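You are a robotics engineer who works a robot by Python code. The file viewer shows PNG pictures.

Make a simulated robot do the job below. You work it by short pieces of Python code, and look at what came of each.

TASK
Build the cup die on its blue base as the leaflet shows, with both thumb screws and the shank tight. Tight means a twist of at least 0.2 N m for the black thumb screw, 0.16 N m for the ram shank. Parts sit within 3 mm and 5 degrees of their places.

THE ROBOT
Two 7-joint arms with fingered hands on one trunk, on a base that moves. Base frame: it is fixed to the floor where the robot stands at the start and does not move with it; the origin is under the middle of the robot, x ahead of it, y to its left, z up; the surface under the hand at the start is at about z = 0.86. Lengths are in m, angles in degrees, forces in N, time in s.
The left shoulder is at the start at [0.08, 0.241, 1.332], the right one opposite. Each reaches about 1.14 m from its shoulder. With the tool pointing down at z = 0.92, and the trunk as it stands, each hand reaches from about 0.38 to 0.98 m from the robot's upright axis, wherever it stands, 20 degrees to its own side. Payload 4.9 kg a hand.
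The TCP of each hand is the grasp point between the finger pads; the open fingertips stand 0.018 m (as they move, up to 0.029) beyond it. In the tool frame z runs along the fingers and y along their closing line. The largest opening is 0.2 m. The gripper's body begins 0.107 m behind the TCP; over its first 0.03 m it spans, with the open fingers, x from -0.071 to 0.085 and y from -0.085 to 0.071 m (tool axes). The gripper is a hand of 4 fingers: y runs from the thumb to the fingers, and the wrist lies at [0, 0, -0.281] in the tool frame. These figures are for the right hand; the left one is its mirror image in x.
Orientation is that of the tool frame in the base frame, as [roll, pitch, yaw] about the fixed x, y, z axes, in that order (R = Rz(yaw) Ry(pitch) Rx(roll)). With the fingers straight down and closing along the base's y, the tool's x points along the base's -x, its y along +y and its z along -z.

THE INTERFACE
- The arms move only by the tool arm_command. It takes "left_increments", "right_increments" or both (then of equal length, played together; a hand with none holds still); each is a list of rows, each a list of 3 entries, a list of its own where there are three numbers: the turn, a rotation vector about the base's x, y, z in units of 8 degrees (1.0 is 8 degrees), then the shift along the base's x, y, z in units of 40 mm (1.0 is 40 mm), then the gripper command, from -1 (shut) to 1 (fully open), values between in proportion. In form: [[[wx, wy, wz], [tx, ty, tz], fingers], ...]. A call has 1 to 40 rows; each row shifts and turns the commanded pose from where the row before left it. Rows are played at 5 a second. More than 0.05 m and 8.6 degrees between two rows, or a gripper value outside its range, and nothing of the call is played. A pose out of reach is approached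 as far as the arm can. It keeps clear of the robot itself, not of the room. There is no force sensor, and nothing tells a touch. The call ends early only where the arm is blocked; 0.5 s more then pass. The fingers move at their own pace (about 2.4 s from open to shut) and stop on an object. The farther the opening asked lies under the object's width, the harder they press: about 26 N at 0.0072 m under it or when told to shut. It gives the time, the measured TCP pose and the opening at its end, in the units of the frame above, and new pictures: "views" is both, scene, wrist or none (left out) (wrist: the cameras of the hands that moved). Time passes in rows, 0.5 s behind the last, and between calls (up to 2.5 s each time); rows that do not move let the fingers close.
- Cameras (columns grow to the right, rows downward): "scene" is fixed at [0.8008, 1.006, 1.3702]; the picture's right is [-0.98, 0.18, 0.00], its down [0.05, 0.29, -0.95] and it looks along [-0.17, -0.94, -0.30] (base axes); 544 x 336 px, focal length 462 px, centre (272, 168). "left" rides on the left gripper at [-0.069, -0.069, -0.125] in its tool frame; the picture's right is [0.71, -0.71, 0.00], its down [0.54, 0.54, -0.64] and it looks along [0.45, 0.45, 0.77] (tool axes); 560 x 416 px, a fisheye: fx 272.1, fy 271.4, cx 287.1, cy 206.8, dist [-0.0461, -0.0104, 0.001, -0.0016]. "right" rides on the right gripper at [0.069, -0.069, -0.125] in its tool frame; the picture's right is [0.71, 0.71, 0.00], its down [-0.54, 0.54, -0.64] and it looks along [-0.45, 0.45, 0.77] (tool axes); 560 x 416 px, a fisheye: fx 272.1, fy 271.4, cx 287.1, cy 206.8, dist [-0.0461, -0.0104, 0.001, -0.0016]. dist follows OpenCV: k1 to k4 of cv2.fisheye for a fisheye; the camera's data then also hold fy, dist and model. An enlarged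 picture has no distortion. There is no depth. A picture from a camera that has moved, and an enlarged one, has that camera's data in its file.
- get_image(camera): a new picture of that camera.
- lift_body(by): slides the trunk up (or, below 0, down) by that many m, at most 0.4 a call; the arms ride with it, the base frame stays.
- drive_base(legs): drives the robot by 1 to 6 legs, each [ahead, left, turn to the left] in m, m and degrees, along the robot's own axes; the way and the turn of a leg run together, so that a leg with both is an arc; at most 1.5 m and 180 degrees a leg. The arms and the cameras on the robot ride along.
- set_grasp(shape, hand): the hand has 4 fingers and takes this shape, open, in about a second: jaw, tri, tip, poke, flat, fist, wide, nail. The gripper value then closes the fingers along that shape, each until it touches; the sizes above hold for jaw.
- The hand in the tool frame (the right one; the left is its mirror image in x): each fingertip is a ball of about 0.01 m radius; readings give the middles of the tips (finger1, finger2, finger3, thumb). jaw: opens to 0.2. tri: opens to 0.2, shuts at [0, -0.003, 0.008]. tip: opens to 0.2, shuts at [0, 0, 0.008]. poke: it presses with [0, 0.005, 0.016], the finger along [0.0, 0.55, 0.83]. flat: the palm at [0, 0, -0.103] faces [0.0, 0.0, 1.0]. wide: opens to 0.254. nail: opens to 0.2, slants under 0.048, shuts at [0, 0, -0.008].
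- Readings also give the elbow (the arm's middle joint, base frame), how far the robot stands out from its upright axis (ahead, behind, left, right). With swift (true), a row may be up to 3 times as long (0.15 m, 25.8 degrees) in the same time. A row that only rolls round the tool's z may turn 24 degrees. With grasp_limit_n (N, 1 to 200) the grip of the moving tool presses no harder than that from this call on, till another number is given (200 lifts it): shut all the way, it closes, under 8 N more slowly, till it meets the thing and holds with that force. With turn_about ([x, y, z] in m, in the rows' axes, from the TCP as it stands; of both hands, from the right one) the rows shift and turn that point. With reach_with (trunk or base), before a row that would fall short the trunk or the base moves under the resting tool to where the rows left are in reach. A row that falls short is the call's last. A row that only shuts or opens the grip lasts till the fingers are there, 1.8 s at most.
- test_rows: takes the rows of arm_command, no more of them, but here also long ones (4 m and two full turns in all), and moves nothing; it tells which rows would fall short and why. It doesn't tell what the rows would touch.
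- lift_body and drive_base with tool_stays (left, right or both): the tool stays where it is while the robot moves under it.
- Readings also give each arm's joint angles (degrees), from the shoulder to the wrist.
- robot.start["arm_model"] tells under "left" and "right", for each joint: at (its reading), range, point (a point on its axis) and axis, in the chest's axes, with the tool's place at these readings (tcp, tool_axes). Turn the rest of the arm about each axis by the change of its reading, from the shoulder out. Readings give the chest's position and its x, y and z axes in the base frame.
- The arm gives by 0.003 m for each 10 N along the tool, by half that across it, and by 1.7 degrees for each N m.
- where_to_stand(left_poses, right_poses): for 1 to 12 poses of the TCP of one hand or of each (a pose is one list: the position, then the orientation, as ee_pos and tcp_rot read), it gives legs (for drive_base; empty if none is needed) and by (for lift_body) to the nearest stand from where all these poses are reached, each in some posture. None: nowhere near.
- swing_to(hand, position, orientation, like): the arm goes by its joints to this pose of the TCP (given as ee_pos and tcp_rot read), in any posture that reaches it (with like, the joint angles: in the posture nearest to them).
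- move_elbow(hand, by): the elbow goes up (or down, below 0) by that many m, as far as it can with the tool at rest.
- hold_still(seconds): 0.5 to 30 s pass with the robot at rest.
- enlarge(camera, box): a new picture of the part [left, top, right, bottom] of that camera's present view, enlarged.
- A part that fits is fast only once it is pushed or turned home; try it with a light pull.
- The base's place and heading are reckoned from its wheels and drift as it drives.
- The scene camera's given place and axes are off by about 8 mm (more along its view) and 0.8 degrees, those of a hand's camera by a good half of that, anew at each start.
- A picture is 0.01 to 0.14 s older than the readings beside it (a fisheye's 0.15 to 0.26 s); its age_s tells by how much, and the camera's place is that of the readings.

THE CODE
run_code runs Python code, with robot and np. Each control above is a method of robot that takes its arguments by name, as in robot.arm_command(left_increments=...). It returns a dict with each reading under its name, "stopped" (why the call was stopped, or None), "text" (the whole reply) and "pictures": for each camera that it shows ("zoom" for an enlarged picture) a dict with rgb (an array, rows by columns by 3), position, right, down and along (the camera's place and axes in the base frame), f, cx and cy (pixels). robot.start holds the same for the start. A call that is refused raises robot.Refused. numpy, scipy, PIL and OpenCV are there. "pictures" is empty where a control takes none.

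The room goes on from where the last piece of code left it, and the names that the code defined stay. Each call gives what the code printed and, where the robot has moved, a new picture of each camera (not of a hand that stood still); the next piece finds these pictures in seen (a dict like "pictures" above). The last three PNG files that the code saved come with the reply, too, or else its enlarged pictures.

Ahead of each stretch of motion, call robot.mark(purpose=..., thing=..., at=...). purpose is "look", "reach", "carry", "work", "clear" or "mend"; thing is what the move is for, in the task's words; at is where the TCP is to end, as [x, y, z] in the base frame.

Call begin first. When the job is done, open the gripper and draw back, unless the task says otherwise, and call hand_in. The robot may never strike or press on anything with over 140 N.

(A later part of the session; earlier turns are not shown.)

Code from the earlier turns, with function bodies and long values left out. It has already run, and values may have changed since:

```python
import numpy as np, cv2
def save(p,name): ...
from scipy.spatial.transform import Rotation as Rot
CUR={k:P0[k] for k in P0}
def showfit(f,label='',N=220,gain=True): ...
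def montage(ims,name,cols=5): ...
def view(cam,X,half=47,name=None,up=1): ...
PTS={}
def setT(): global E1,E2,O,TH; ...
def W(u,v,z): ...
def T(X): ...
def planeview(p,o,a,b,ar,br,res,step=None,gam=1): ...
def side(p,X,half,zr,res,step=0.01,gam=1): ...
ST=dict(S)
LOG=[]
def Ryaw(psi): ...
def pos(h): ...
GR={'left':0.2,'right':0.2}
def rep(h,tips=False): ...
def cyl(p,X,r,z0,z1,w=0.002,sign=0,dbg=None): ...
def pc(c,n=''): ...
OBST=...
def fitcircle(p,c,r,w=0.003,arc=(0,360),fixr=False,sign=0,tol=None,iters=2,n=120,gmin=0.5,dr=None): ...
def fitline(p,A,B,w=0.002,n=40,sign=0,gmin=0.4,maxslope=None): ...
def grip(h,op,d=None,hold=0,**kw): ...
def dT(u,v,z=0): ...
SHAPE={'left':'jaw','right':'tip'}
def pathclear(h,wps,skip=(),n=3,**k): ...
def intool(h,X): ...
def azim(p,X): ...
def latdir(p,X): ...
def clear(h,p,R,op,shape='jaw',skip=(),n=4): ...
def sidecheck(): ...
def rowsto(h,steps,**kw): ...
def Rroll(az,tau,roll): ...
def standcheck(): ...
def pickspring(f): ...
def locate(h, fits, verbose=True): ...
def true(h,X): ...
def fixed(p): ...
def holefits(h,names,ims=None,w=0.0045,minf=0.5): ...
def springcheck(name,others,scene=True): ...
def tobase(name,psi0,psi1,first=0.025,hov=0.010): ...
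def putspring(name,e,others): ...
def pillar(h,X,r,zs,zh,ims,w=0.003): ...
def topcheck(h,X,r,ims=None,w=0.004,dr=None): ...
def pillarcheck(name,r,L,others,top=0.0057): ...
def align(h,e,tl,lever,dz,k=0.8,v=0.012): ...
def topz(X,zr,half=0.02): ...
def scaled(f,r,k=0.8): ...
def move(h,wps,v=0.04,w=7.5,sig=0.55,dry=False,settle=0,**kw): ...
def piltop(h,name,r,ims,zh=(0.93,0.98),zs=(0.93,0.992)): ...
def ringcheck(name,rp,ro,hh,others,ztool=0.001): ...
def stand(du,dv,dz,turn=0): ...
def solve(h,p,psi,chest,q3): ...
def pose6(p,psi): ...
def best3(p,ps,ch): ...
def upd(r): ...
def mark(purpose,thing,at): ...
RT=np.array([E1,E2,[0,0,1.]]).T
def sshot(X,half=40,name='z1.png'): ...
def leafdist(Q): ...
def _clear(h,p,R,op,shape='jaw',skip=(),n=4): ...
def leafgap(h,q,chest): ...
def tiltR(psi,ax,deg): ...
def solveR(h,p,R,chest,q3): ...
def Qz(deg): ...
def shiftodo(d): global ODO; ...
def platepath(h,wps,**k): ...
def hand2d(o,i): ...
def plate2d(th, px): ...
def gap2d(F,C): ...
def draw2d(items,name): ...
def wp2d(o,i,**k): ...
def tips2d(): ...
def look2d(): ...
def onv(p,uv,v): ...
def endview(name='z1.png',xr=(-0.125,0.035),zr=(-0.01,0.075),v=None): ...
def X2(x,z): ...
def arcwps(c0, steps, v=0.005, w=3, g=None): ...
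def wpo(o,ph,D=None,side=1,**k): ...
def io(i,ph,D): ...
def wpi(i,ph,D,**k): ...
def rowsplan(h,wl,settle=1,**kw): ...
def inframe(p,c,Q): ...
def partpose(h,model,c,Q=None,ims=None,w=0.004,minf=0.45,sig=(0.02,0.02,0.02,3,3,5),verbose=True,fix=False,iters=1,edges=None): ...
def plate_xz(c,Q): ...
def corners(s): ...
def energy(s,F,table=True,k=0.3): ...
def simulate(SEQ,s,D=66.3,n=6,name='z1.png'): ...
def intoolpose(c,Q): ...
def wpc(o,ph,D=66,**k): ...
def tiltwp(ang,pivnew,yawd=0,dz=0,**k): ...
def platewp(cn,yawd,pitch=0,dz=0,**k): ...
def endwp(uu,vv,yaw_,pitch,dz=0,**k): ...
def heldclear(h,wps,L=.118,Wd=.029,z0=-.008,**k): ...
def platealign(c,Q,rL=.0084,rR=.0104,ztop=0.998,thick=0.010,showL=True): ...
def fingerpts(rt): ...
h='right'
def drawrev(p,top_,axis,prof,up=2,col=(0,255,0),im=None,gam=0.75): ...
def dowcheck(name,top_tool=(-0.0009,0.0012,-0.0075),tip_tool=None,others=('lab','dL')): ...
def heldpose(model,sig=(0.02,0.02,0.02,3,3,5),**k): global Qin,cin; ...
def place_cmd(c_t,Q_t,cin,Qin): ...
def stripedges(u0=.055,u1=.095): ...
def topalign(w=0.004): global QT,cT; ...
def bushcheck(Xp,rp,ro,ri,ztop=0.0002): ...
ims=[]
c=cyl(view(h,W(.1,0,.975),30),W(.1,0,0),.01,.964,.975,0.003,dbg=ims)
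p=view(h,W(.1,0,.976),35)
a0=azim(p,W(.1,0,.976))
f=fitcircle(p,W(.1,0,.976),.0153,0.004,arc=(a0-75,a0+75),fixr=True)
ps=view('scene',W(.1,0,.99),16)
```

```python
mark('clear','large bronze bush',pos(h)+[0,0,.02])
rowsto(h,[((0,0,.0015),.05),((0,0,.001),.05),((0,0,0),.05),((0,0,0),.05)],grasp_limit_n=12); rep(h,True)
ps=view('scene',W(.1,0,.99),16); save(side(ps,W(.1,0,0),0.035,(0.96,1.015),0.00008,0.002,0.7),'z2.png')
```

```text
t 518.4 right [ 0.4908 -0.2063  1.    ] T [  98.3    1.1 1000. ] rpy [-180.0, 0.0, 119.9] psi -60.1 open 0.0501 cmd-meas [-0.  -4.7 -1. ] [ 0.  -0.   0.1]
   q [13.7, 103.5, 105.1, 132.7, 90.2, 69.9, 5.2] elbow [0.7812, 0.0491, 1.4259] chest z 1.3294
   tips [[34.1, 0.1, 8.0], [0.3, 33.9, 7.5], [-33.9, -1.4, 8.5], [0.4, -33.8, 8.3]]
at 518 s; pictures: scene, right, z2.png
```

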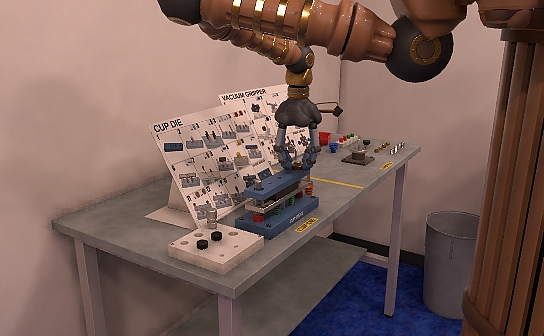

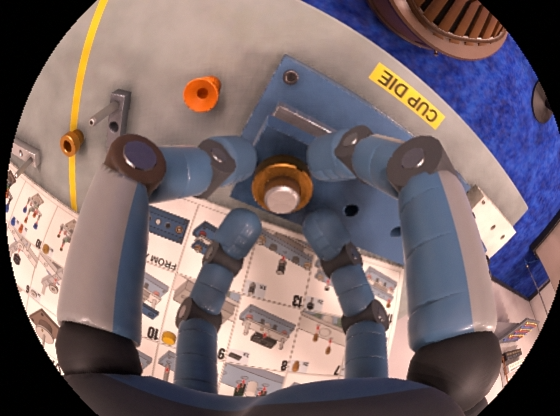

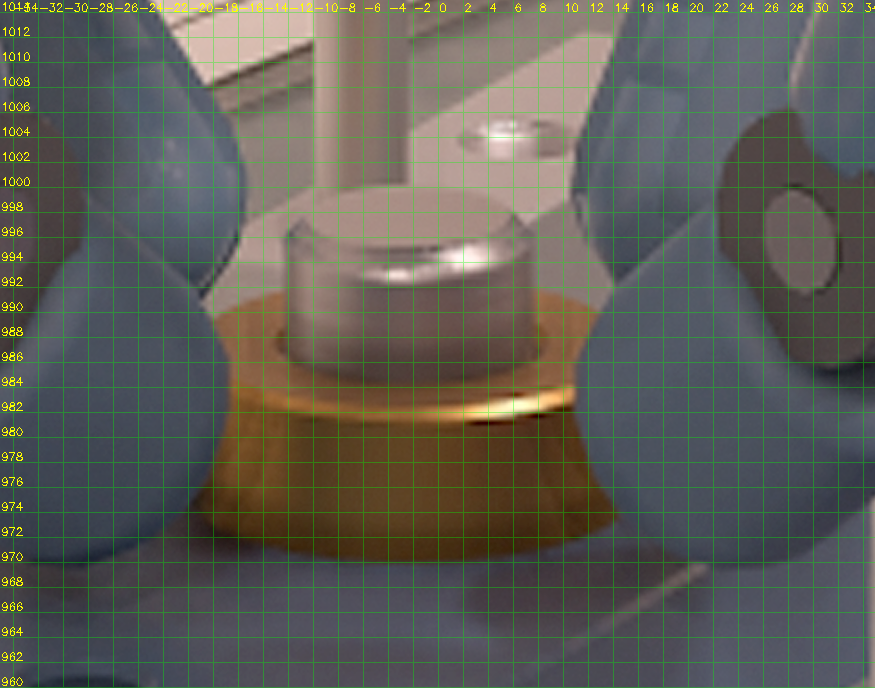

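```python
OBST['bushR']=('c',.1,0,.018,.988)
B2=W(.3378,.1298,.887); OBST['bush2']=('c',.3378,.1298,.0165,.887)
mark('reach','small bronze bush',np.r_[B2[:2],0.889])
hov=np.r_[B2[:2],0.925]+np.array([0,-.002,-.002])
wps=[dict(d=(0,0,.03)),dict(p=W(.19,.05,1.03),psi=-55),dict(p=W(.325,.122,.985)),dict(p=hov+[0,0,.02],g=.046),dict(p=hov,v=.018)]
pathclear(h,wps+[dict(p=np.r_[B2[:2],0.889])],n=6,skip=('top','block','bushR'))
move(h,wps,sig=.55,settle=2,grasp_limit_n=200); rep(h,True)
ims=[]; fb=topcheck(h,B2,.016,ims,0.007,dr=0.0012); fi=topcheck(h,fb['c'],.0083,ims,0.002,dr=0.0005); montage(ims,'z1.png')
ps=view('scene',B2-[0,0,.012],10); save(side(ps,fb['c'],0.024,(0.85,0.90),0.00008,0.002,0.7),'z2.png')
sshot(W(0,0,.96),48,'z3.png')
```

```text
clear [(5.5, 'bar1', 'f2'), (6.0, 'bush2', 'th'), (9.6, 'pilR', 'f1'), (9.8, 'table', 'f1'), (38.1, 'leaflet', 'f2'), (42.8, 'barpin2', 'f2')]
t 522.1 right [ 0.4178 -0.465   0.9256] T [335.9 126.8 925.6] rpy [179.9, -0.1, 125.0] psi -55.0 open 0.0448 cmd-meas [ 0.9 -5.5 -2.6] [-0.14  0.02  0.  ]
   q [44.9, 92.3, 108.4, 88.7, 87.1, 71.8, 12.0] elbow [0.6563, -0.1483, 1.3334] chest z 1.329
   tips [[33.1, -0.7, 7.5], [0.3, 32.2, 9.1], [-33.0, 0.6, 7.1], [-0.2, -33.4, 8.1]]
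top [336.73 129.2  887.  ] dia 32.18 1.0 tool [-2.62 -0.43 38.59]
top [336.69 129.24 887.  ] dia 16.71 0.95 tool [-2.64 -0.38 38.59]
at 522 s; pictures: scene, right, z1.png, z2.png, z3.png
```

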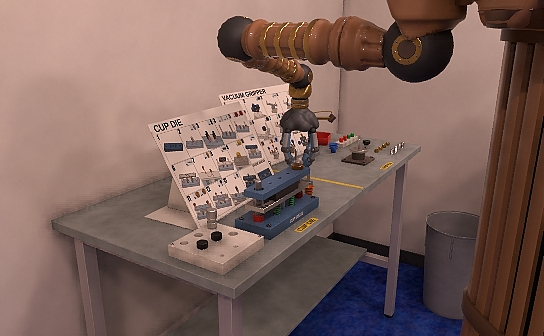

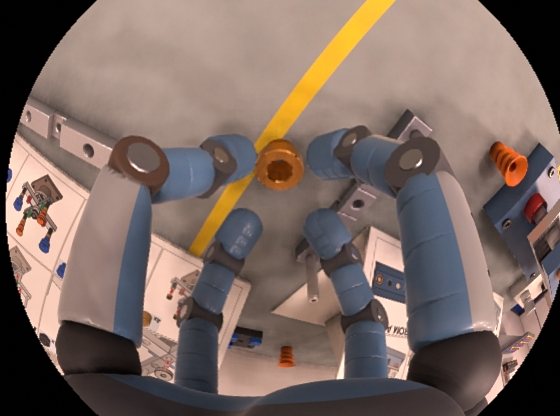

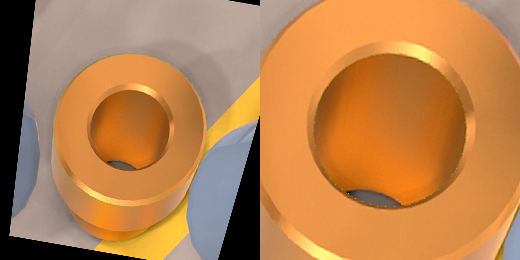

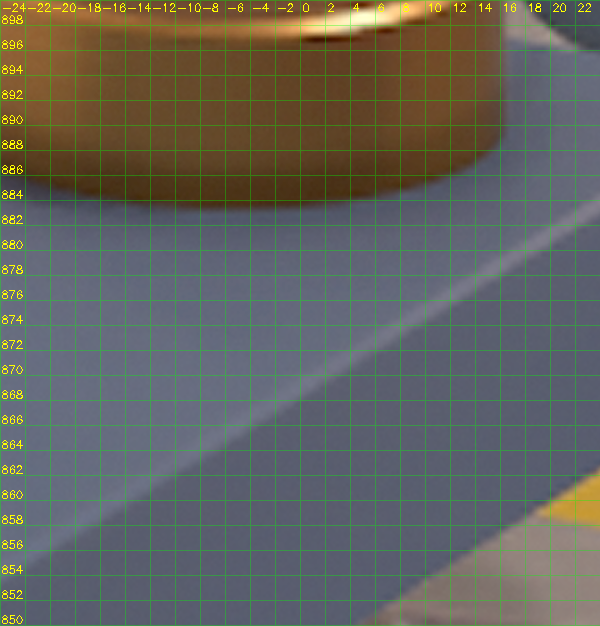

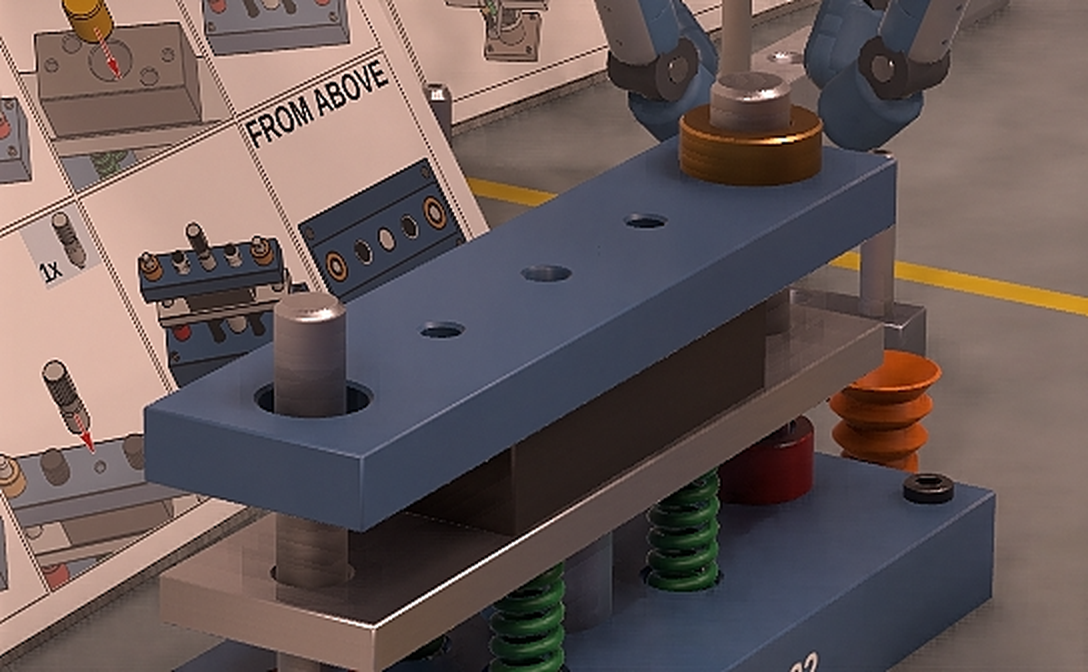

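```python
d=fb['c']-pos(h); d[2]=0
move(h,[dict(d=0.7*d+[0,0,-.017],v=.014),dict(d=(0,0,-.0172),v=.009)],sig=.45,settle=2); rep(h,True)
ims=[]; fb=topcheck(h,fb['c'],.0161,ims,0.005,dr=0.0006); montage(ims,'z1.png')
```

```text
t 523.6 right [ 0.4201 -0.467   0.8906] T [335.7 129.8 890.6] rpy [179.9, -0.1, 125.0] psi -55.0 open 0.0448 cmd-meas [-0.6 -5.1 -1.8] [-0.14  0.02  0.  ]
   q [45.7, 89.8, 110.2, 86.7, 89.0, 70.0, 12.5] elbow [0.6483, -0.1537, 1.3139] chest z 1.329
   tips [[33.1, -0.7, 7.5], [0.3, 32.2, 9.1], [-33.0, 0.6, 7.1], [-0.2, -33.4, 8.1]]
top [337.04 129.72 887.  ] dia 31.89 0.92 tool [-0.17 -1.3   3.6 ]
at 524 s; pictures: scene, right, z1.png
```

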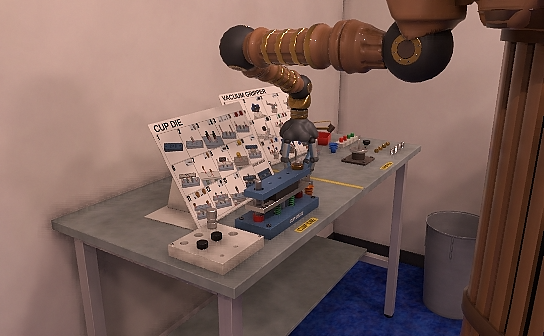

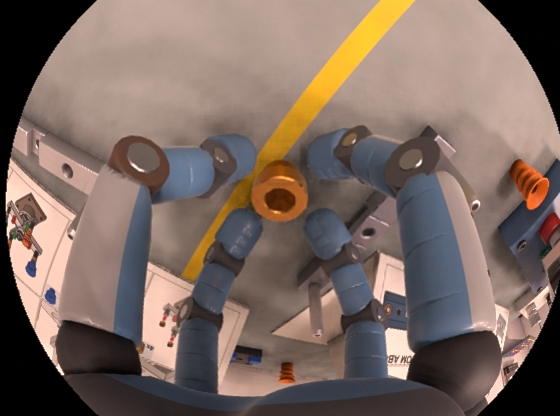

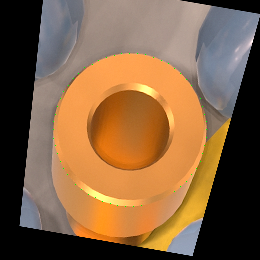

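```python
r=grip(h,0.016,d=dT(.0007,0,0),hold=1,grasp_limit_n=12); rep(h,True)
assert 0.024<ST['right_opening']<0.038
OBST.pop('bush2',None)
mark('carry','small bronze bush',W(-.1,0,.998))
move(h,[dict(d=(0,0,.045),v=.015)],sig=.5,settle=1); rep(h,True)
ims=[]; fi=topcheck(h,pos(h)-[0,0,.0015],.0093,ims,0.004,dr=0.0005)
Xb=fi['c']-[0,0,.0245]; p=view(h,Xb,35); a0=azim(p,Xb); fbm=fitcircle(p,Xb,.0118,0.002,arc=(a0-30,a0+30),fixr=True); print(intool(h,fbm['c']),fbm['frac']); ims.append(showfit(fbm,'bot',260))
montage(ims,'z1.png')
```

```text
t 524.8 right [ 0.4191 -0.4683  0.8889] T [337.4 130.  888.9] rpy [179.9, -0.1, 125.0] psi -55.0 open 0.0292 cmd-meas [-0.1 -4.3 -0.1] [-0.14  0.02  0.  ]
   q [45.8, 89.8, 110.2, 86.7, 89.0, 70.0, 12.4] elbow [0.6503, -0.1527, 1.3135] chest z 1.329
   tips [[23.5, -0.2, 6.7], [0.5, 23.2, 6.5], [-23.5, -0.4, 8.4], [0.5, -22.7, 7.7]]
t 526.2 right [ 0.4192 -0.4682  0.9339] T [337.2 130.  933.9] rpy [179.9, -0.1, 125.0] psi -55.0 open 0.0295 cmd-meas [-0.2 -4.4 -0.1] [-0.14  0.02  0.  ]
   q [44.9, 92.9, 107.7, 88.4, 86.5, 72.5, 12.4] elbow [0.6566, -0.152, 1.3375] chest z 1.329
   tips [[23.5, -0.2, 6.7], [0.5, 23.2, 6.5], [-22.2, 0.1, 7.3], [0.3, -21.5, 7.7]]
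top [336.32 130.67 932.4 ] dia 18.3 0.93 tool [-0.49  1.02  1.5 ]
[ 0.4   0.41 26.  ] 0.9416666666666667
at 526 s; pictures: scene, right, z1.png
```

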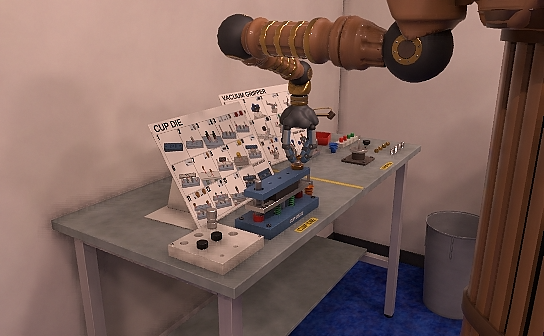

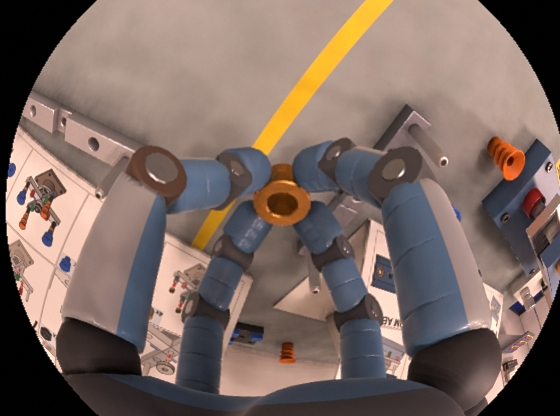

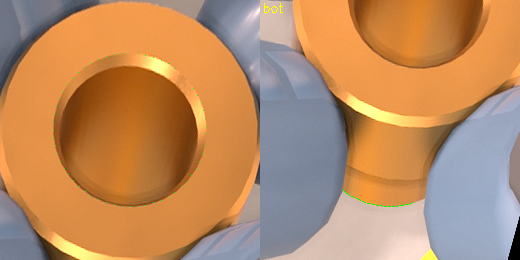

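```python
tg=W(-.1,.0005,.998+.028+.006)+np.array([0,-.0035,-.0015])
wps=[dict(p=W(.31,.11,.995)),dict(p=W(.19,.05,1.048)),dict(p=W(-.06,.003,1.048)),dict(p=tg+[0,0,.008]),dict(p=tg,v=.006)]
GR[h]=.028; pathclear(h,wps,n=4,v=.035,sig=.65); GR[h]=.016
heldclear(h,wps,L=.014,Wd=.014,z0=-.028,v=.035,sig=.65)
move(h,wps,v=.035,sig=.65,settle=2); rep(h,True)
def bushcheck(Xp,rp,ro,ri,rh,ztop=0.0015):
    ims=[]
    c=cyl(view(h,np.r_[Xp[:2],.975],30),Xp,rp,.964,.977,0.003,dbg=ims); pc(c,'pillar(hand)')
    X=np.r_[Xp[:2],.976]; p=view(h,X,35); a0=azim(p,X); f=fitcircle(p,X,rh,0.004,arc=(a0-75,a0+75),fixr=True); print('hole',(T(f['c'])*1e3).round(2),f['frac'],'lat %.2f'%((f['c']-Xp)@c['a']*1e3)); ims.append(showfit(f,'hole',260))
    fi=topcheck(h,pos(h)-[0,0,ztop],ri,ims,0.003,dr=0.0004); print('bush top lat (hand) %.2f'%((fi['c']-Xp)@c['a']*1e3),'scene lat %.2f'%((fi['c']-Xp)@latdir(CUR['scene'],Xp)*1e3))
    Xb=fi['c']-[0,0,.0245]; p=view(h,Xb,35); a0=azim(p,Xb); fbm=fitcircle(p,Xb,ro,0.002,arc=(a0-30,a0+30),fixr=True)
    if fbm: print('bottom lat (hand) %.2f'%((fbm['c']-Xp)@c['a']*1e3),round(fbm['frac'],2)); ims.append(showfit(fbm,'bot',260))
    montage(ims,'z1.png')
bushcheck(W(-.1,0,0),.008,.0118,.0092,.0133)
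ps=view('scene',W(-.1,0,1.005),18); save(side(ps,W(-.1,0,0),0.03,(0.968,1.04),0.00008,0.002,0.7),'z2.png')
```

```text
clear [(17.1, 'pilL', 'f1'), (31.6, 'pilR', 'f1'), (36.0, 'top', 'f1'), (41.5, 'bushR', 'f1')]
held [('pilL', 4.5), ('pilR', 22.6), ('top', 26.5), ('bushR', 32.0), ('block', 48.6)]
t 530.9 right [ 0.627  -0.0607  1.0304] T [-1.0110e+02 -8.0000e-01  1.0304e+03] rpy [-180.0, 0.0, 125.0] psi -55.0 open 0.0295 cmd-meas [ 0.2 -5.2  0.1] [ 0. -0. -0.]
   q [-18.6, 107.7, 101.2, 141.3, 87.3, 69.5, 24.2] elbow [0.7875, 0.2891, 1.4526] chest z 1.3269
   tips [[23.5, -0.2, 6.7], [0.5, 23.2, 6.5], [-22.2, 0.1, 7.3], [0.3, -21.5, 7.7]]
pillar(hand) lat [-0.63  1.78] dia [18.96 14.16] dDist -3.21 frac [0.65, 0.97] a_T [0.86 0.51]
hole [-99.76  -1.63 976.  ] 0.9833333333333333 lat -0.61
top [-1.0233e+02 -7.0000e-02  1.0289e+03] dia 18.36 0.97 tool [-0.49  1.36  1.5 ]
bush top lat (hand) -2.04 scene lat -1.26
bottom lat (hand) -2.09 0.95
at 531 s; pictures: scene, right, z1.png, z2.png
```

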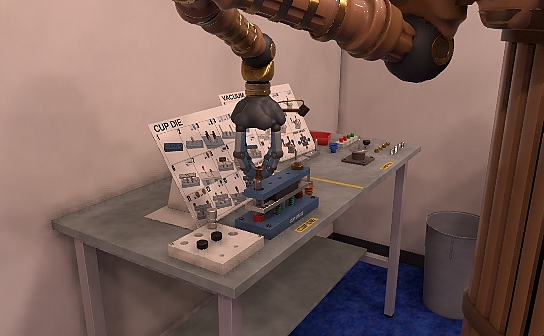

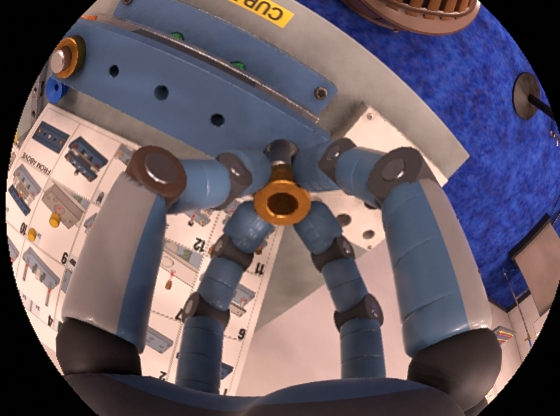

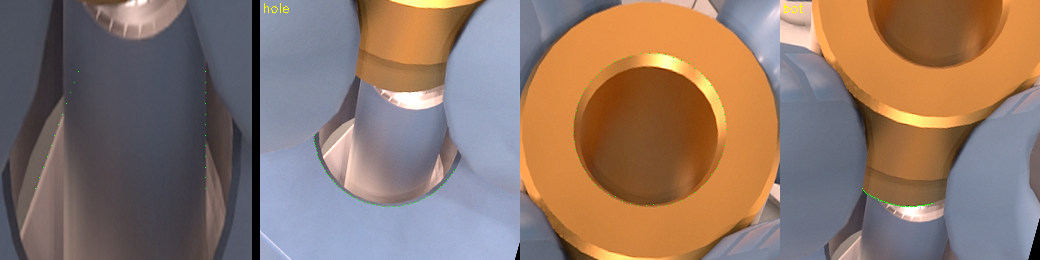

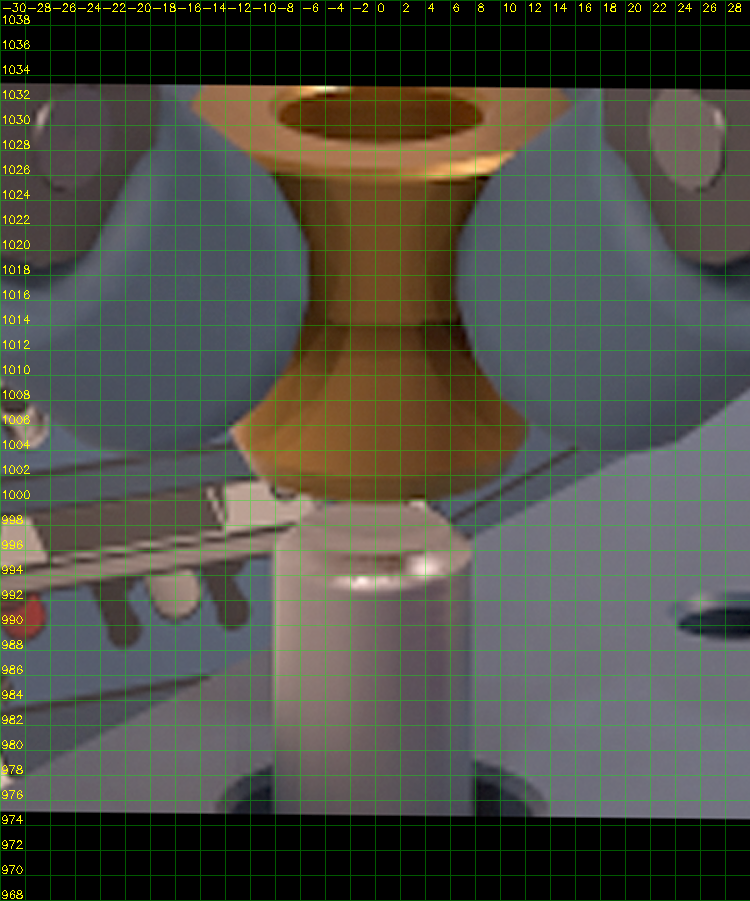

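```python
rowsto(h,[(dT(.0018,.0016,-.002),.016),(dT(0,0,-.002),.016)]+[((0,0,0),.016)]*2); rep(h)
bushcheck(W(-.1,0,0),.008,.0118,.0092,.0133,0.0003)
save(view(h,pos(h)-[0,0,.03],40),'z3.png')
ps=view('scene',W(-.1,0,1.0),18); save(side(ps,W(-.1,0,0),0.03,(0.968,1.03),0.00008,0.002,0.7),'z2.png')
```

```text
t 531.8 right [ 0.627  -0.0631  1.0276] T [-9.9400e+01  8.0000e-01  1.0276e+03] rpy [-180.0, 0.0, 125.0] psi -55.0 open 0.0295 cmd-meas [ 0.1 -5.2 -1.1] [ 0. -0. -0.]
   q [-17.9, 107.3, 101.8, 141.0, 87.9, 69.5, 23.9] elbow [0.7867, 0.283, 1.4526] chest z 1.3269
pillar(hand) lat [-1.07  0.1 ] dia [15.9  13.47] dDist 8.44 frac [0.53, 1.0] a_T [0.85 0.53]
hole [-102.16   -1.43  976.  ] 0.8416666666666667 lat -2.59
top [-1.0001e+02  9.4000e-01  1.0273e+03] dia 18.19 0.97 tool [0.03 0.65 0.3 ]
bush top lat (hand) 0.49 scene lat -0.78
bottom lat (hand) 0.53 0.95
at 532 s; pictures: scene, right, z1.png, z3.png, z2.png
```

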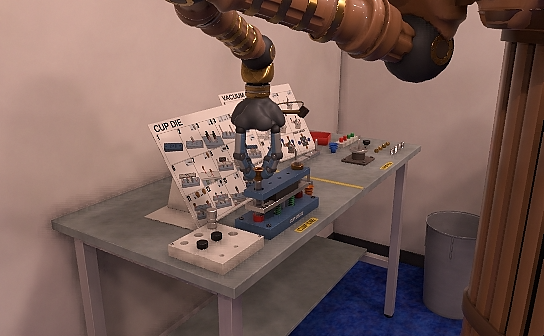

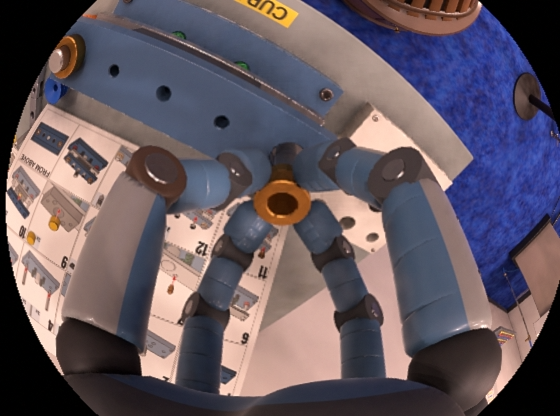

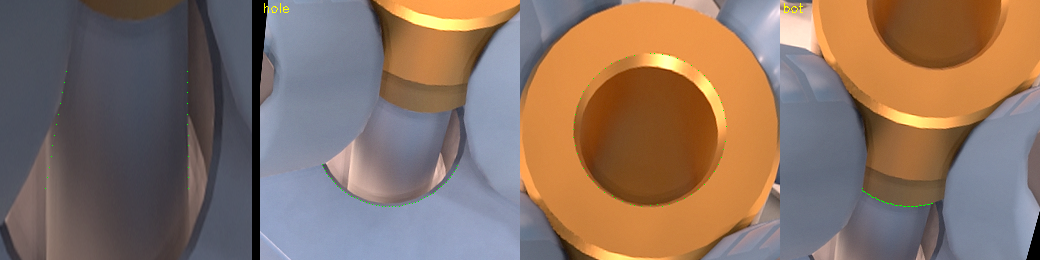

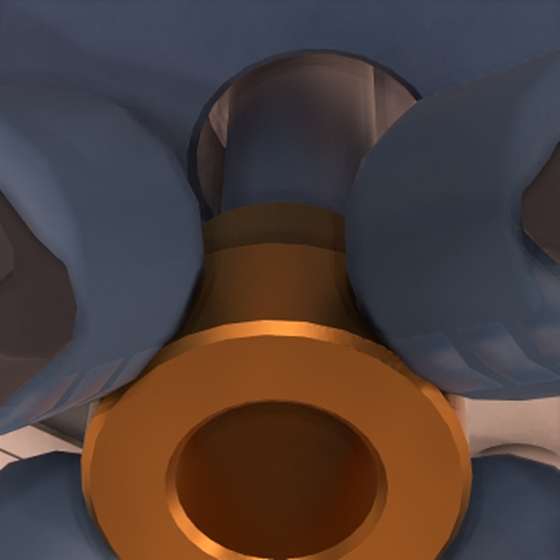

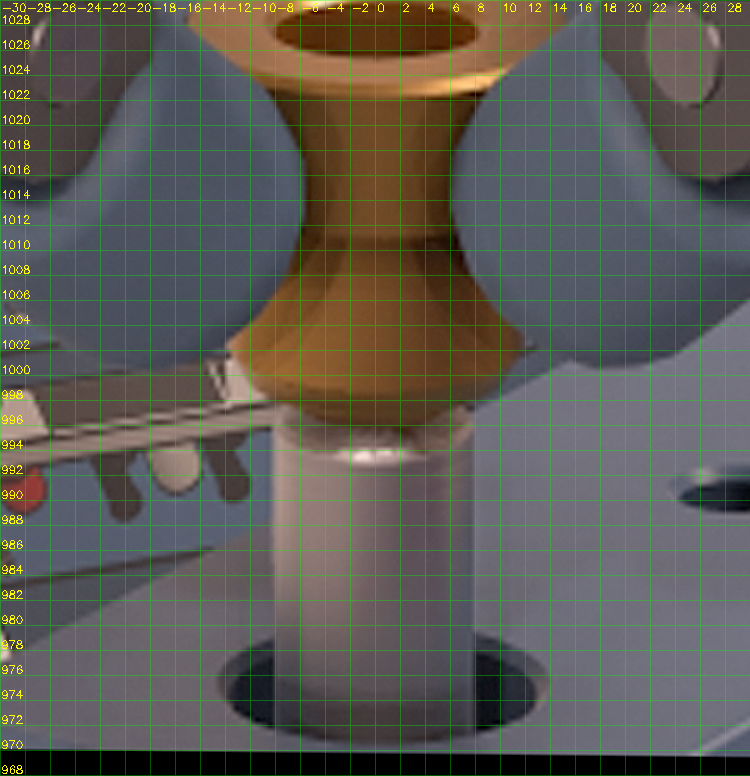

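```python
a=dT(.85,.53,0)
rowsto(h,[(-.001*a+[0,0,-.002],.016),(-.0004*a+[0,0,-.003],.016),(-.0003*a+[0,0,-.004],.016),([0,0,-.006],.016),([0,0,-.005],.016),([0,0,-.003],.016)]+[((0,0,0),.016)]*2); rep(h,True)
ims=[]; Xp=W(-.1,0,0)
X=np.r_[Xp[:2],.976]; p=view(h,X,35); a0=azim(p,X); f=fitcircle(p,X,.0133,0.004,arc=(a0-45,a0+45),fixr=True); print('hole',(T(f['c'])*1e3).round(2),f['frac'],'lat %.2f'%((f['c']-Xp)@a*1e3))
fi=topcheck(h,pos(h)-[0,0,.0003],.0092,ims,0.003,dr=0.0004); print('bush lat %.2f'%((fi['c']-Xp)@a*1e3))
save(view(h,pos(h)-[0,0,.02],40),'z3.png')
ps=view('scene',W(-.1,0,.985),14); save(side(ps,W(-.1,0,0),0.03,(0.962,1.01),0.00007,0.002,0.6),'z2.png')
```

```text
t 533.5 right [ 0.6275 -0.0623  1.0054] T [-1.0030e+02  7.0000e-01  1.0054e+03] rpy [-180.0, -0.1, 125.0] psi -55.0 open 0.0295 cmd-meas [-0.  -4.3 -1.9] [-0.08 -0.06 -0.  ]
   q [-17.3, 105.5, 105.1, 140.8, 91.7, 68.7, 23.0] elbow [0.792, 0.2814, 1.4366] chest z 1.3269
   tips [[23.5, -0.2, 6.7], [0.5, 23.2, 6.5], [-22.2, 0.1, 7.3], [0.3, -21.5, 7.7]]
hole [-1.0158e+02 -1.1000e-01  9.7600e+02] 0.5083333333333333 lat -1.40
top [-100.89    1.02 1005.1 ] dia 18.18 0.97 tool [-0.24  0.67  0.3 ]
bush lat -0.22
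at 534 s; pictures: scene, right, z3.png, z2.png
```

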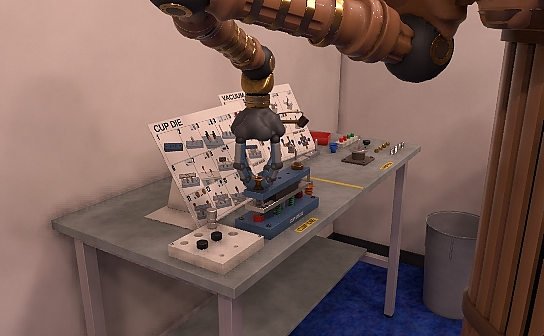

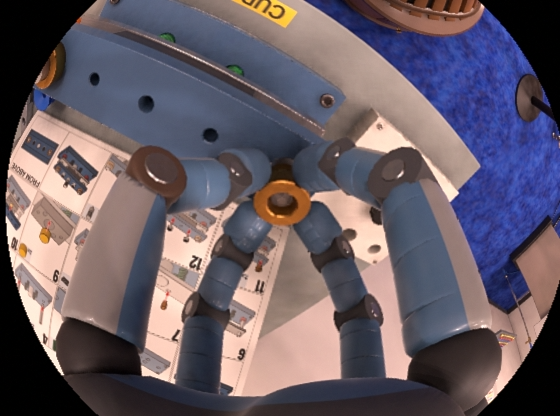

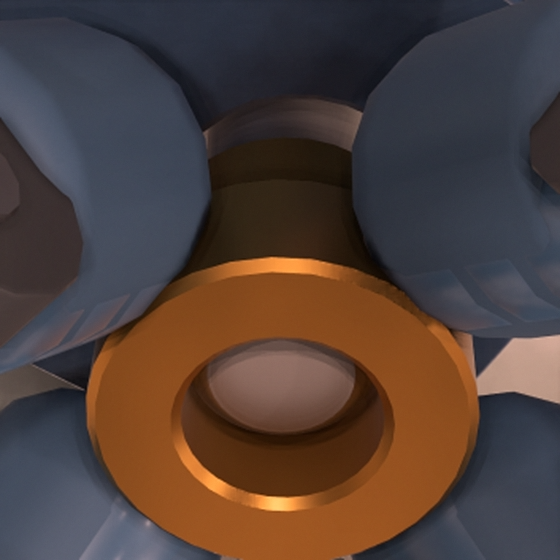

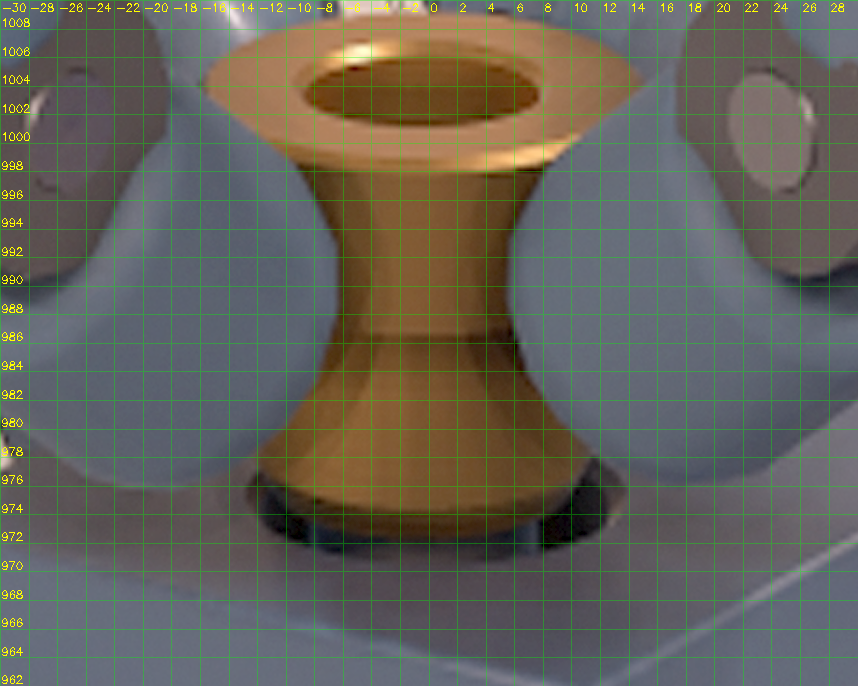

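```python
b=dT(.56,-.83,0)
rowsto(h,[(-.0007*a+.0007*b+[0,0,-.0015],.016),([0,0,-.002],.016),([0,0,-.0025],.016),((0,0,0),.016)]); rep(h,True)
ps=view('scene',W(-.1,0,.985),14); i1=side(ps,W(-.1,0,0),0.03,(0.962,1.01),0.0001,0.002,0.6)
mark('clear','small bronze bush',pos(h)+[0,0,.02])
rowsto(h,[((0,0,.001),.046),((0,0,.001),.046),((0,0,0),.046),((0,0,0),.046)]); rep(h,True)
ps=view('scene',W(-.1,0,.985),14); montage([i1,side(ps,W(-.1,0,0),0.03,(0.962,1.01),0.0001,0.002,0.6)],'z2.png')
```

```text
t 534.8 right [ 0.6282 -0.0607  0.9972] T [-1.019e+02  1.000e-01  9.972e+02] rpy [179.9, 0.0, 124.9] psi -55.1 open 0.0295 cmd-meas [-1.3 -5.1  0.3] [-0.06  0.08  0.1 ]
   q [-17.0, 105.0, 106.0, 140.9, 92.8, 68.6, 22.5] elbow [0.794, 0.282, 1.4323] chest z 1.3269
   tips [[23.5, -0.2, 6.7], [0.5, 23.2, 6.5], [-22.2, 0.1, 7.3], [0.3, -21.5, 7.7]]
t 535.9 right [ 0.6269 -0.0606  1.0019] T [-1.0110e+02 -1.0000e+00  1.0019e+03] rpy [179.9, 0.0, 124.9] psi -55.1 open 0.0465 cmd-meas [ 0.  -5.2 -2.4] [-0.06  0.08  0.1 ]
   q [-17.2, 105.2, 105.6, 140.9, 92.3, 68.6, 22.7] elbow [0.7942, 0.2826, 1.4347] chest z 1.3269
   tips [[32.2, -0.1, 7.4], [0.0, 32.2, 8.0], [-31.8, -0.7, 7.5], [0.6, -31.9, 7.9]]
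at 536 s; pictures: scene, right, z2.png
```

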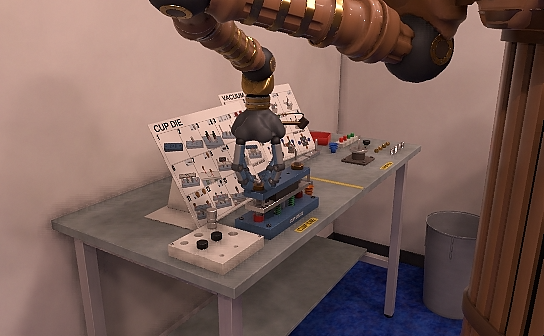

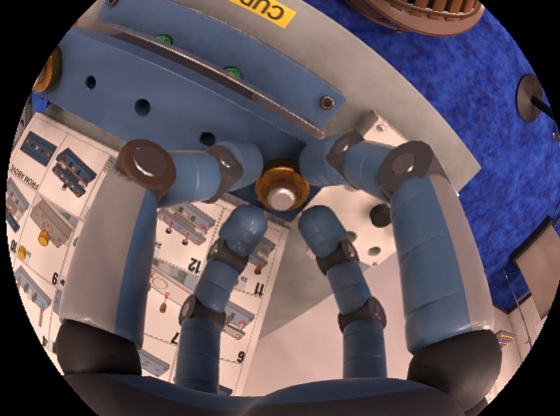

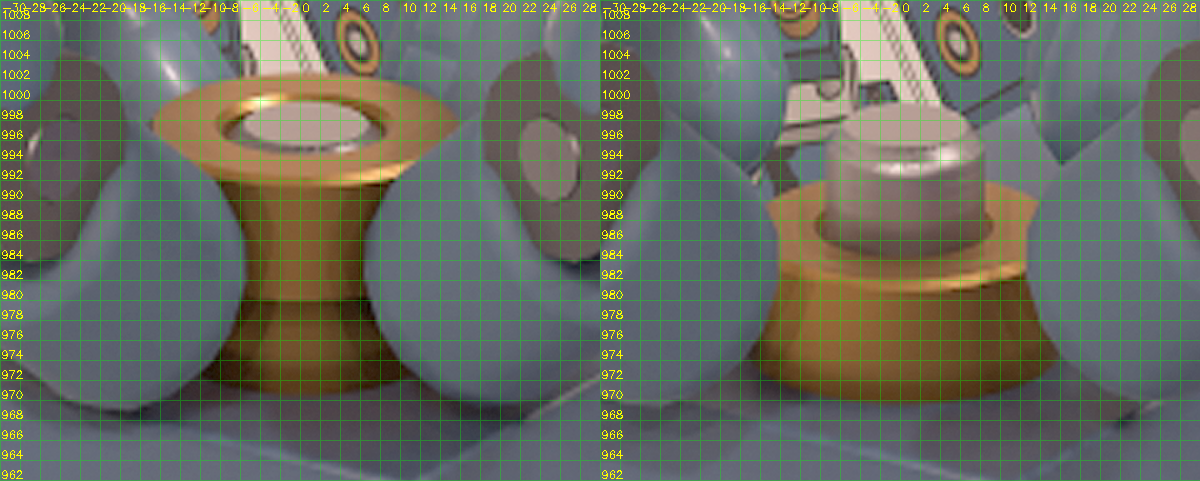

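```python
OBST['bushL']=('c',-.1,0,.016,.988)
mark('reach','black thumb screw',np.r_[PTS['scrB'][:2],0.912])
wps=[dict(d=(0,0,.03),psi=-50),dict(p=W(-.102,0,1.05)+[0,-.004,0],psi=1.4)]
pathclear(h,wps,n=3,skip=('top','bushL'),w=8)
move(h,wps,w=8,sig=.5,settle=2,grasp_limit_n=200); rep(h)
TOPN={'sL':(-.047,0,.0056),'sR':(.047,0,.0056),'C':(0,0,.0061)}
cT,QT=partpose(h,TOPN,W(-.001,0,.9755),RT,iters=3,sig=(0.02,0.02,0.004,.3,.3,5),edges=[([-.03,-.0287,0],[.06,-.0287,0]),([-.03,.0287,0],[.06,.0287,0])])
ims=[]
for s in(-1,1):
    X=cT+QT@[s*.047,0,0]; p=view(h,X-[0,0,.008],13); im=drawrev(p,X,[0,0,1],[(.001,.0046),(.0175,.0046)],up=1,gam=.45); ims.append(im)
montage(ims,'z1.png')
```

```text
clear [(12.6, 'pilL', 'f1'), (36.7, 'block', 'th'), (54.1, 'dowL', 'th')]
t 538.2 right [ 0.6292 -0.0597  1.0522] T [-1.0330e+02  1.0000e-01  1.0522e+03] rpy [-180.0, -0.2, -178.7] psi 1.3 open 0.0456 cmd-meas [-1.  -4.9 -2.2] [ 0.  -0.2  0.1]
   q [-20.0, 106.8, 97.5, 141.2, 84.9, 72.4, -30.9] elbow [0.7851, 0.303, 1.4567] chest z 1.3313
centre T [-2.9700e+00  2.4000e-01  9.7608e+02] yaw 0.66 long-axis rise -0.00 cross rise 0.00 from TCP (T axes) [100.36   0.16 -76.12]
    [('sL', 11.34, 0.72, 0.0), ('C', 12.33, 0.95, 0.0)] [] []
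at 538 s; pictures: scene, right, z1.png
```

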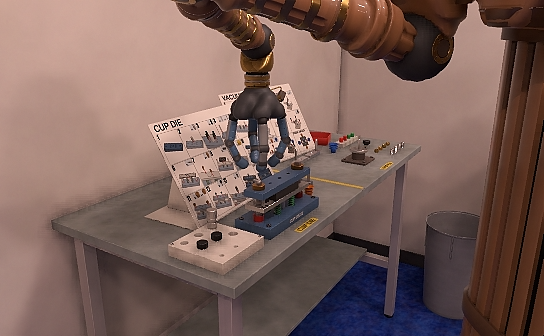

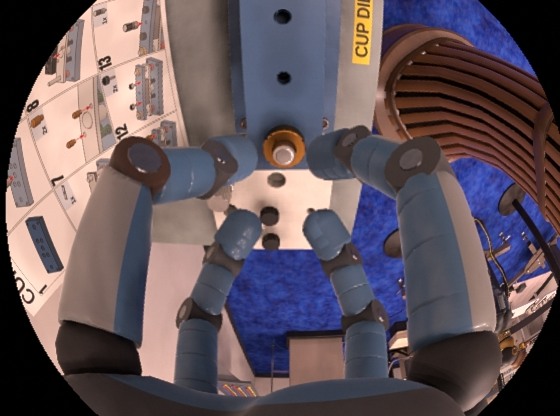

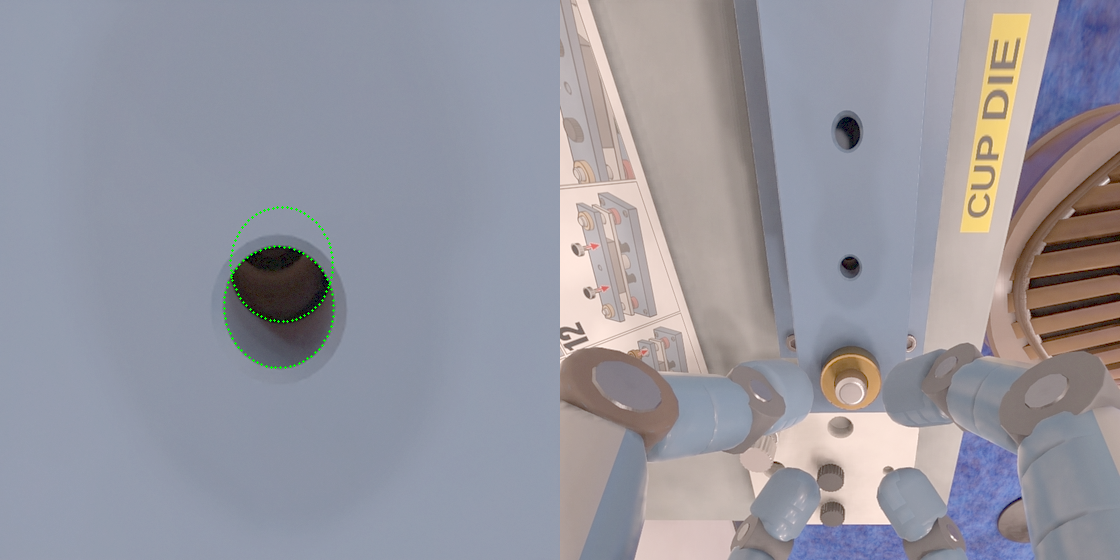

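```python
X=cT+QT@[-.047,0,0]
acc=[]
for i in range(6):
    p=view(h,X-[0,0,.01],13); acc.append(p['rgb'].astype(float))
q=dict(p); q['rgb']=np.clip(255*(np.mean(acc,0)/70)**0.6,0,255).astype(np.uint8)
Xb=X-[0,0,.0175]
im=planeview(q,Xb,E1,E2,(-.008,.008),(-.008,.008),0.00002,0.002)
for r_ in(.0046,.00415): cv2.circle(im,(400,400),int(r_/0.00002),(255,0,0),1)
save(im,'z1.png')
p=view(h,W(-.03,0,.976),110); q=inframe(p,cT,RT)
for s in(-1,1):
    l=fitline(q,np.array([-.07,s*.0287,0]),np.array([.0,s*.0287,0]),0.003,maxslope=0.05); print((l['A']*1e3).round(2),(l['B']*1e3).round(2),l['frac'])
    l=fitline(p,W(-.06,s*.054,.8904),W(.0,s*.054,.8904),0.004,maxslope=0.05); print('base',(T(l['A'])*1e3).round(2),(T(l['B'])*1e3).round(2),l['frac'])
```

```text
[-70.   -29.75   0.  ] [  0.   -28.63   0.  ] 0.9
base [-60.   -54.38 890.4 ] [  0.   -54.68 890.4 ] 1.0
[-70.    28.09   0.  ] [ 0.   28.88  0.  ] 1.0
base [-60.    55.38 890.4 ] [ -0.    55.31 890.4 ] 1.0
at 538 s; pictures: z1.png
```

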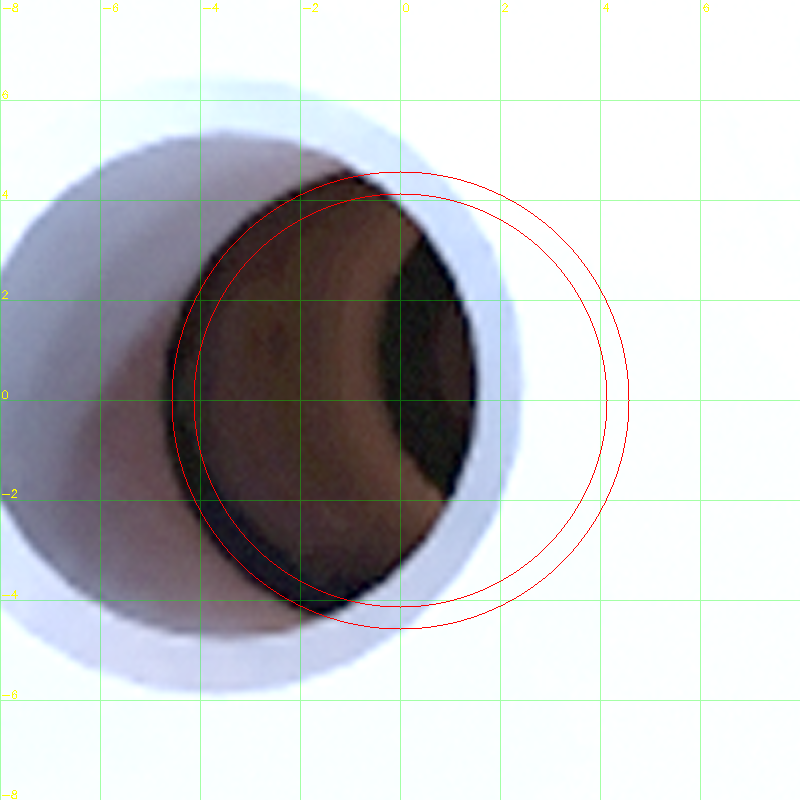

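```python
last=None
for d in LOG:
    for s in('right','left'):
        if s+'_fingertips' in d:
            tp=np.array(d[s+'_fingertips'])*1e3
            if abs(abs(tp[0,0])-abs(tp[1,1]))>25:
                key=(s,tuple((tp[:,[0,1,2]]/3).round().ravel()))
                if key!=last: print(d['time'],s,d[s+'_opening'],tp.round(0).astype(int).tolist())
                last=key
print(fingerpts(0.02).round(4)[[0,7,15,23]],fingerpts(0.146).round(4)[[0,7,15,23]],fingerpts(0.116).round(4)[[0,7,15,23]])
```

```text
24.8 right 0.1999 [[140, 0, -9], [0, 109, 8], [-142, 0, -9], [0, -110, 8]]
28.6 right 0.036 [[143, 0, -8], [1, 28, 9], [-144, 0, -12], [0, -29, 9]]
34.1 right 0.0349 [[143, 0, -8], [1, 28, 9], [-144, 0, -12], [0, -27, 8]]
36.3 right 0.0165 [[129, 0, 1], [2, 15, 7], [-131, 0, -2], [0, -14, 6]]
42.0 right 0.0162 [[129, 0, 0], [0, 15, 7], [-116, 0, 6], [0, -14, 6]]
46.3 right 0.032 [[146, 1, -12], [0, 26, 8], [-145, -1, -12], [-1, -27, 8]]
51.4 right 0.0339 [[145, 0, -13], [-1, 27, 8], [-145, -1, -12], [-1, -27, 8]]
54.5 right 0.0169 [[130, 0, -2], [-4, 15, 7], [-128, 0, 1], [0, -15, 5]]
60.4 right 0.0058 [[147, 0, -13], [1, 13, 8], [-145, 0, -12], [0, -13, 8]]
87.4 right 0.1904 [[135, 0, -5], [-1, 108, 9], [-135, -1, -4], [0, -108, 9]]
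90.4 right 0.0397 [[146, -1, -13], [0, 27, 8], [-146, 0, -13], [0, -33, 7]]
91.7 right 0.0352 [[142, 0, -10], [0, 20, 5], [-139, 0, -7], [0, -24, 6]]
92.8 right 0.0168 [[135, 0, -5], [0, 16, 7], [-136, 0, -5], [1, -16, 7]]
96.6 right 0.0165 [[116, 0, 6], [0, 16, 7], [-115, 0, 6], [1, -16, 7]]
97.7 right 0.0165 [[116, 0, 6], [2, 16, 7], [-115, 0, 6], [1, -16, 7]]
98.7 right 0.0165 [[116, 0, 6], [0, 16, 7], [-115, 0, 6], [1, -16, 7]]
100.2 right 0.0294 [[140, 0, -8], [0, 24, 8], [-144, 0, -12], [0, -25, 8]]
105.3 right 0.032 [[146, -1, -12], [0, 26, 8], [-146, 0, -13], [0, -27, 8]]
108.1 right 0.015 [[134, 1, -5], [1, 16, 7], [-133, 0, -4], [1, -16, 7]]
115.0 right 0.0139 [[114, 0, 7], [0, 16, 9], [-116, 1, 6], [1, -16, 7]]
119.4 right 0.0311 [[145, 0, -12], [0, 24, 8], [-145, -1, -11], [0, -26, 8]]
125.2 right 0.0351 [[146, 0, -13], [0, 27, 8], [-146, 0, -13], [0, -27, 8]]
127.8 right 0.0149 [[130, 0, -2], [0, 16, 8], [-127, 0, 2], [1, -16, 7]]
134.2 right 0.013 [[123, 0, 3], [0, 16, 8], [-127, 0, 2], [1, -15, 7]]
135.1 right 0.0129 [[131, 0, -1], [0, 16, 8], [-134, 0, -4], [1, -16, 7]]
136.2 right 0.0132 [[131, 0, -2], [1, 15, 8], [-132, 0, -2], [0, -16, 7]]
137.7 right 0.0283 [[145, 0, -13], [1, 23, 8], [-145, 0, -12], [0, -23, 8]]
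377.8 right 0.1926 [[138, 0, -7], [0, 109, 8], [-143, 0, -11], [0, -108, 9]]
381.6 right 0.0236 [[143, 0, -9], [0, 20, -8], [-145, 0, -11], [0, -22, -8]]
383.1 right 0.0234 [[141, 0, -9], [0, 20, -8], [-145, 0, -11], [0, -22, -8]]
384.8 right 0.007 [[126, 0, 1], [0, 14, -8], [-129, 0, 0], [0, -12, -8]]
386.3 right 0.007 [[116, -1, 6], [0, 14, -8], [-116, 0, 7], [0, -12, -8]]
391.8 right 0.0084 [[116, -1, 6], [0, 14, -8], [-116, 0, 7], [0, -12, -11]]
393.5 right 0.0236 [[145, 0, -11], [0, 21, -8], [-142, 1, -8], [0, -22, -8]]
396.8 right 0.0236 [[146, 0, -13], [0, 21, -8], [-146, 0, -13], [0, -22, -8]]
399.8 right 0.008 [[128, 0, 1], [0, 13, -8], [-131, 0, -2], [0, -13, -8]]
401.3 right 0.0068 [[115, 0, 6], [0, 13, -8], [-116, 1, 7], [0, -13, -8]]
407.8 right 0.0233 [[144, 1, -12], [0, 22, -8], [-144, 0, -10], [0, -22, -8]]
411.9 right 0.0234 [[146, 0, -12], [0, 22, -8], [-146, 0, -12], [0, -22, -8]]
[[ 0.02   -0.008 ]
 [ 0.0432  0.0045]
 [ 0.067   0.0445]
 [ 0.054   0.107 ]] [[0.143 0.011]
 [0.125 0.03 ]
 [0.1   0.058]
 [0.08  0.08 ]] [[ 0.116 -0.008]
 [ 0.107  0.015]
 [ 0.093  0.055]
 [ 0.054  0.107]]
at 538 s; pictures: none, as the robot has not moved
```

```python
def Rt(psi,tilt=5.):   # tilt about the pinch line; positive lifts finger 1 (tool +x)
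    R=Ryaw(psi); Rr=R@Rot.from_euler('y',tilt,degrees=True).as_matrix()
    return Rr
print((Rt(68)@[.116,0,0]).round(3))
r=upd(robot.set_grasp(shape='tip',hand='right')); SHAPE[h]='tip'; GR[h]=0.2; rep(h,True)
SB=PTS['scrB']
tipz=0.0075
def tcp_for(P,R): return np.array(P)-R@[0,0,tipz]     # P: point midway between the two tips
Rg=Rt(68.4)
hov=tcp_for(np.r_[SB[:2],.9035+.03],Rg)+np.array([0,-.003,-.002])
wps=[dict(p=W(-.2,.012,1.045),R=Rt(45),g=.09),dict(p=hov+[0,0,.05],R=Rg,g=.04),dict(p=hov,v=.018)]
pathclear(h,wps,n=5,w=8); print(clear(h,hov-[0,0,.03],Rg,.04,'tip',skip=('scrB',),n=5))
move(h,wps,w=8,dry=True)
```

```text
[-0.043 -0.107  0.01 ]
t 539.1 right [ 0.6291 -0.0598  1.0523] T [-1.0320e+02  1.0000e-01  1.0523e+03] rpy [179.9, -0.1, -178.9] psi 1.1 open 0.1898 cmd-meas [-0.9 -4.8 -2.3] [-0.1 -0.1  0.3]
   q [-20.0, 106.8, 97.5, 141.2, 84.9, 72.4, -30.8] elbow [0.785, 0.3015, 1.4594] chest z 1.3314
   tips [[142.8, -0.1, -9.6], [-0.2, 109.7, 8.2], [-142.1, -0.1, -10.6], [0.3, -108.2, 8.7]]
clear [(19.6, 'scrB', 'f2'), (27.7, 'top', 'f1'), (32.0, 'tray', 'f2'), (34.5, 'scrA', 'th'), (39.0, 'shank', 'th')]
[(2.0, 'tray', 'f2'), (26.0, 'scrA', 'th'), (26.8, 'top', 'f1'), (29.8, 'table', 'f2'), (31.2, 'strip', 'f1')]
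14 every row is in reach
at 539 s; pictures: scene, right
```

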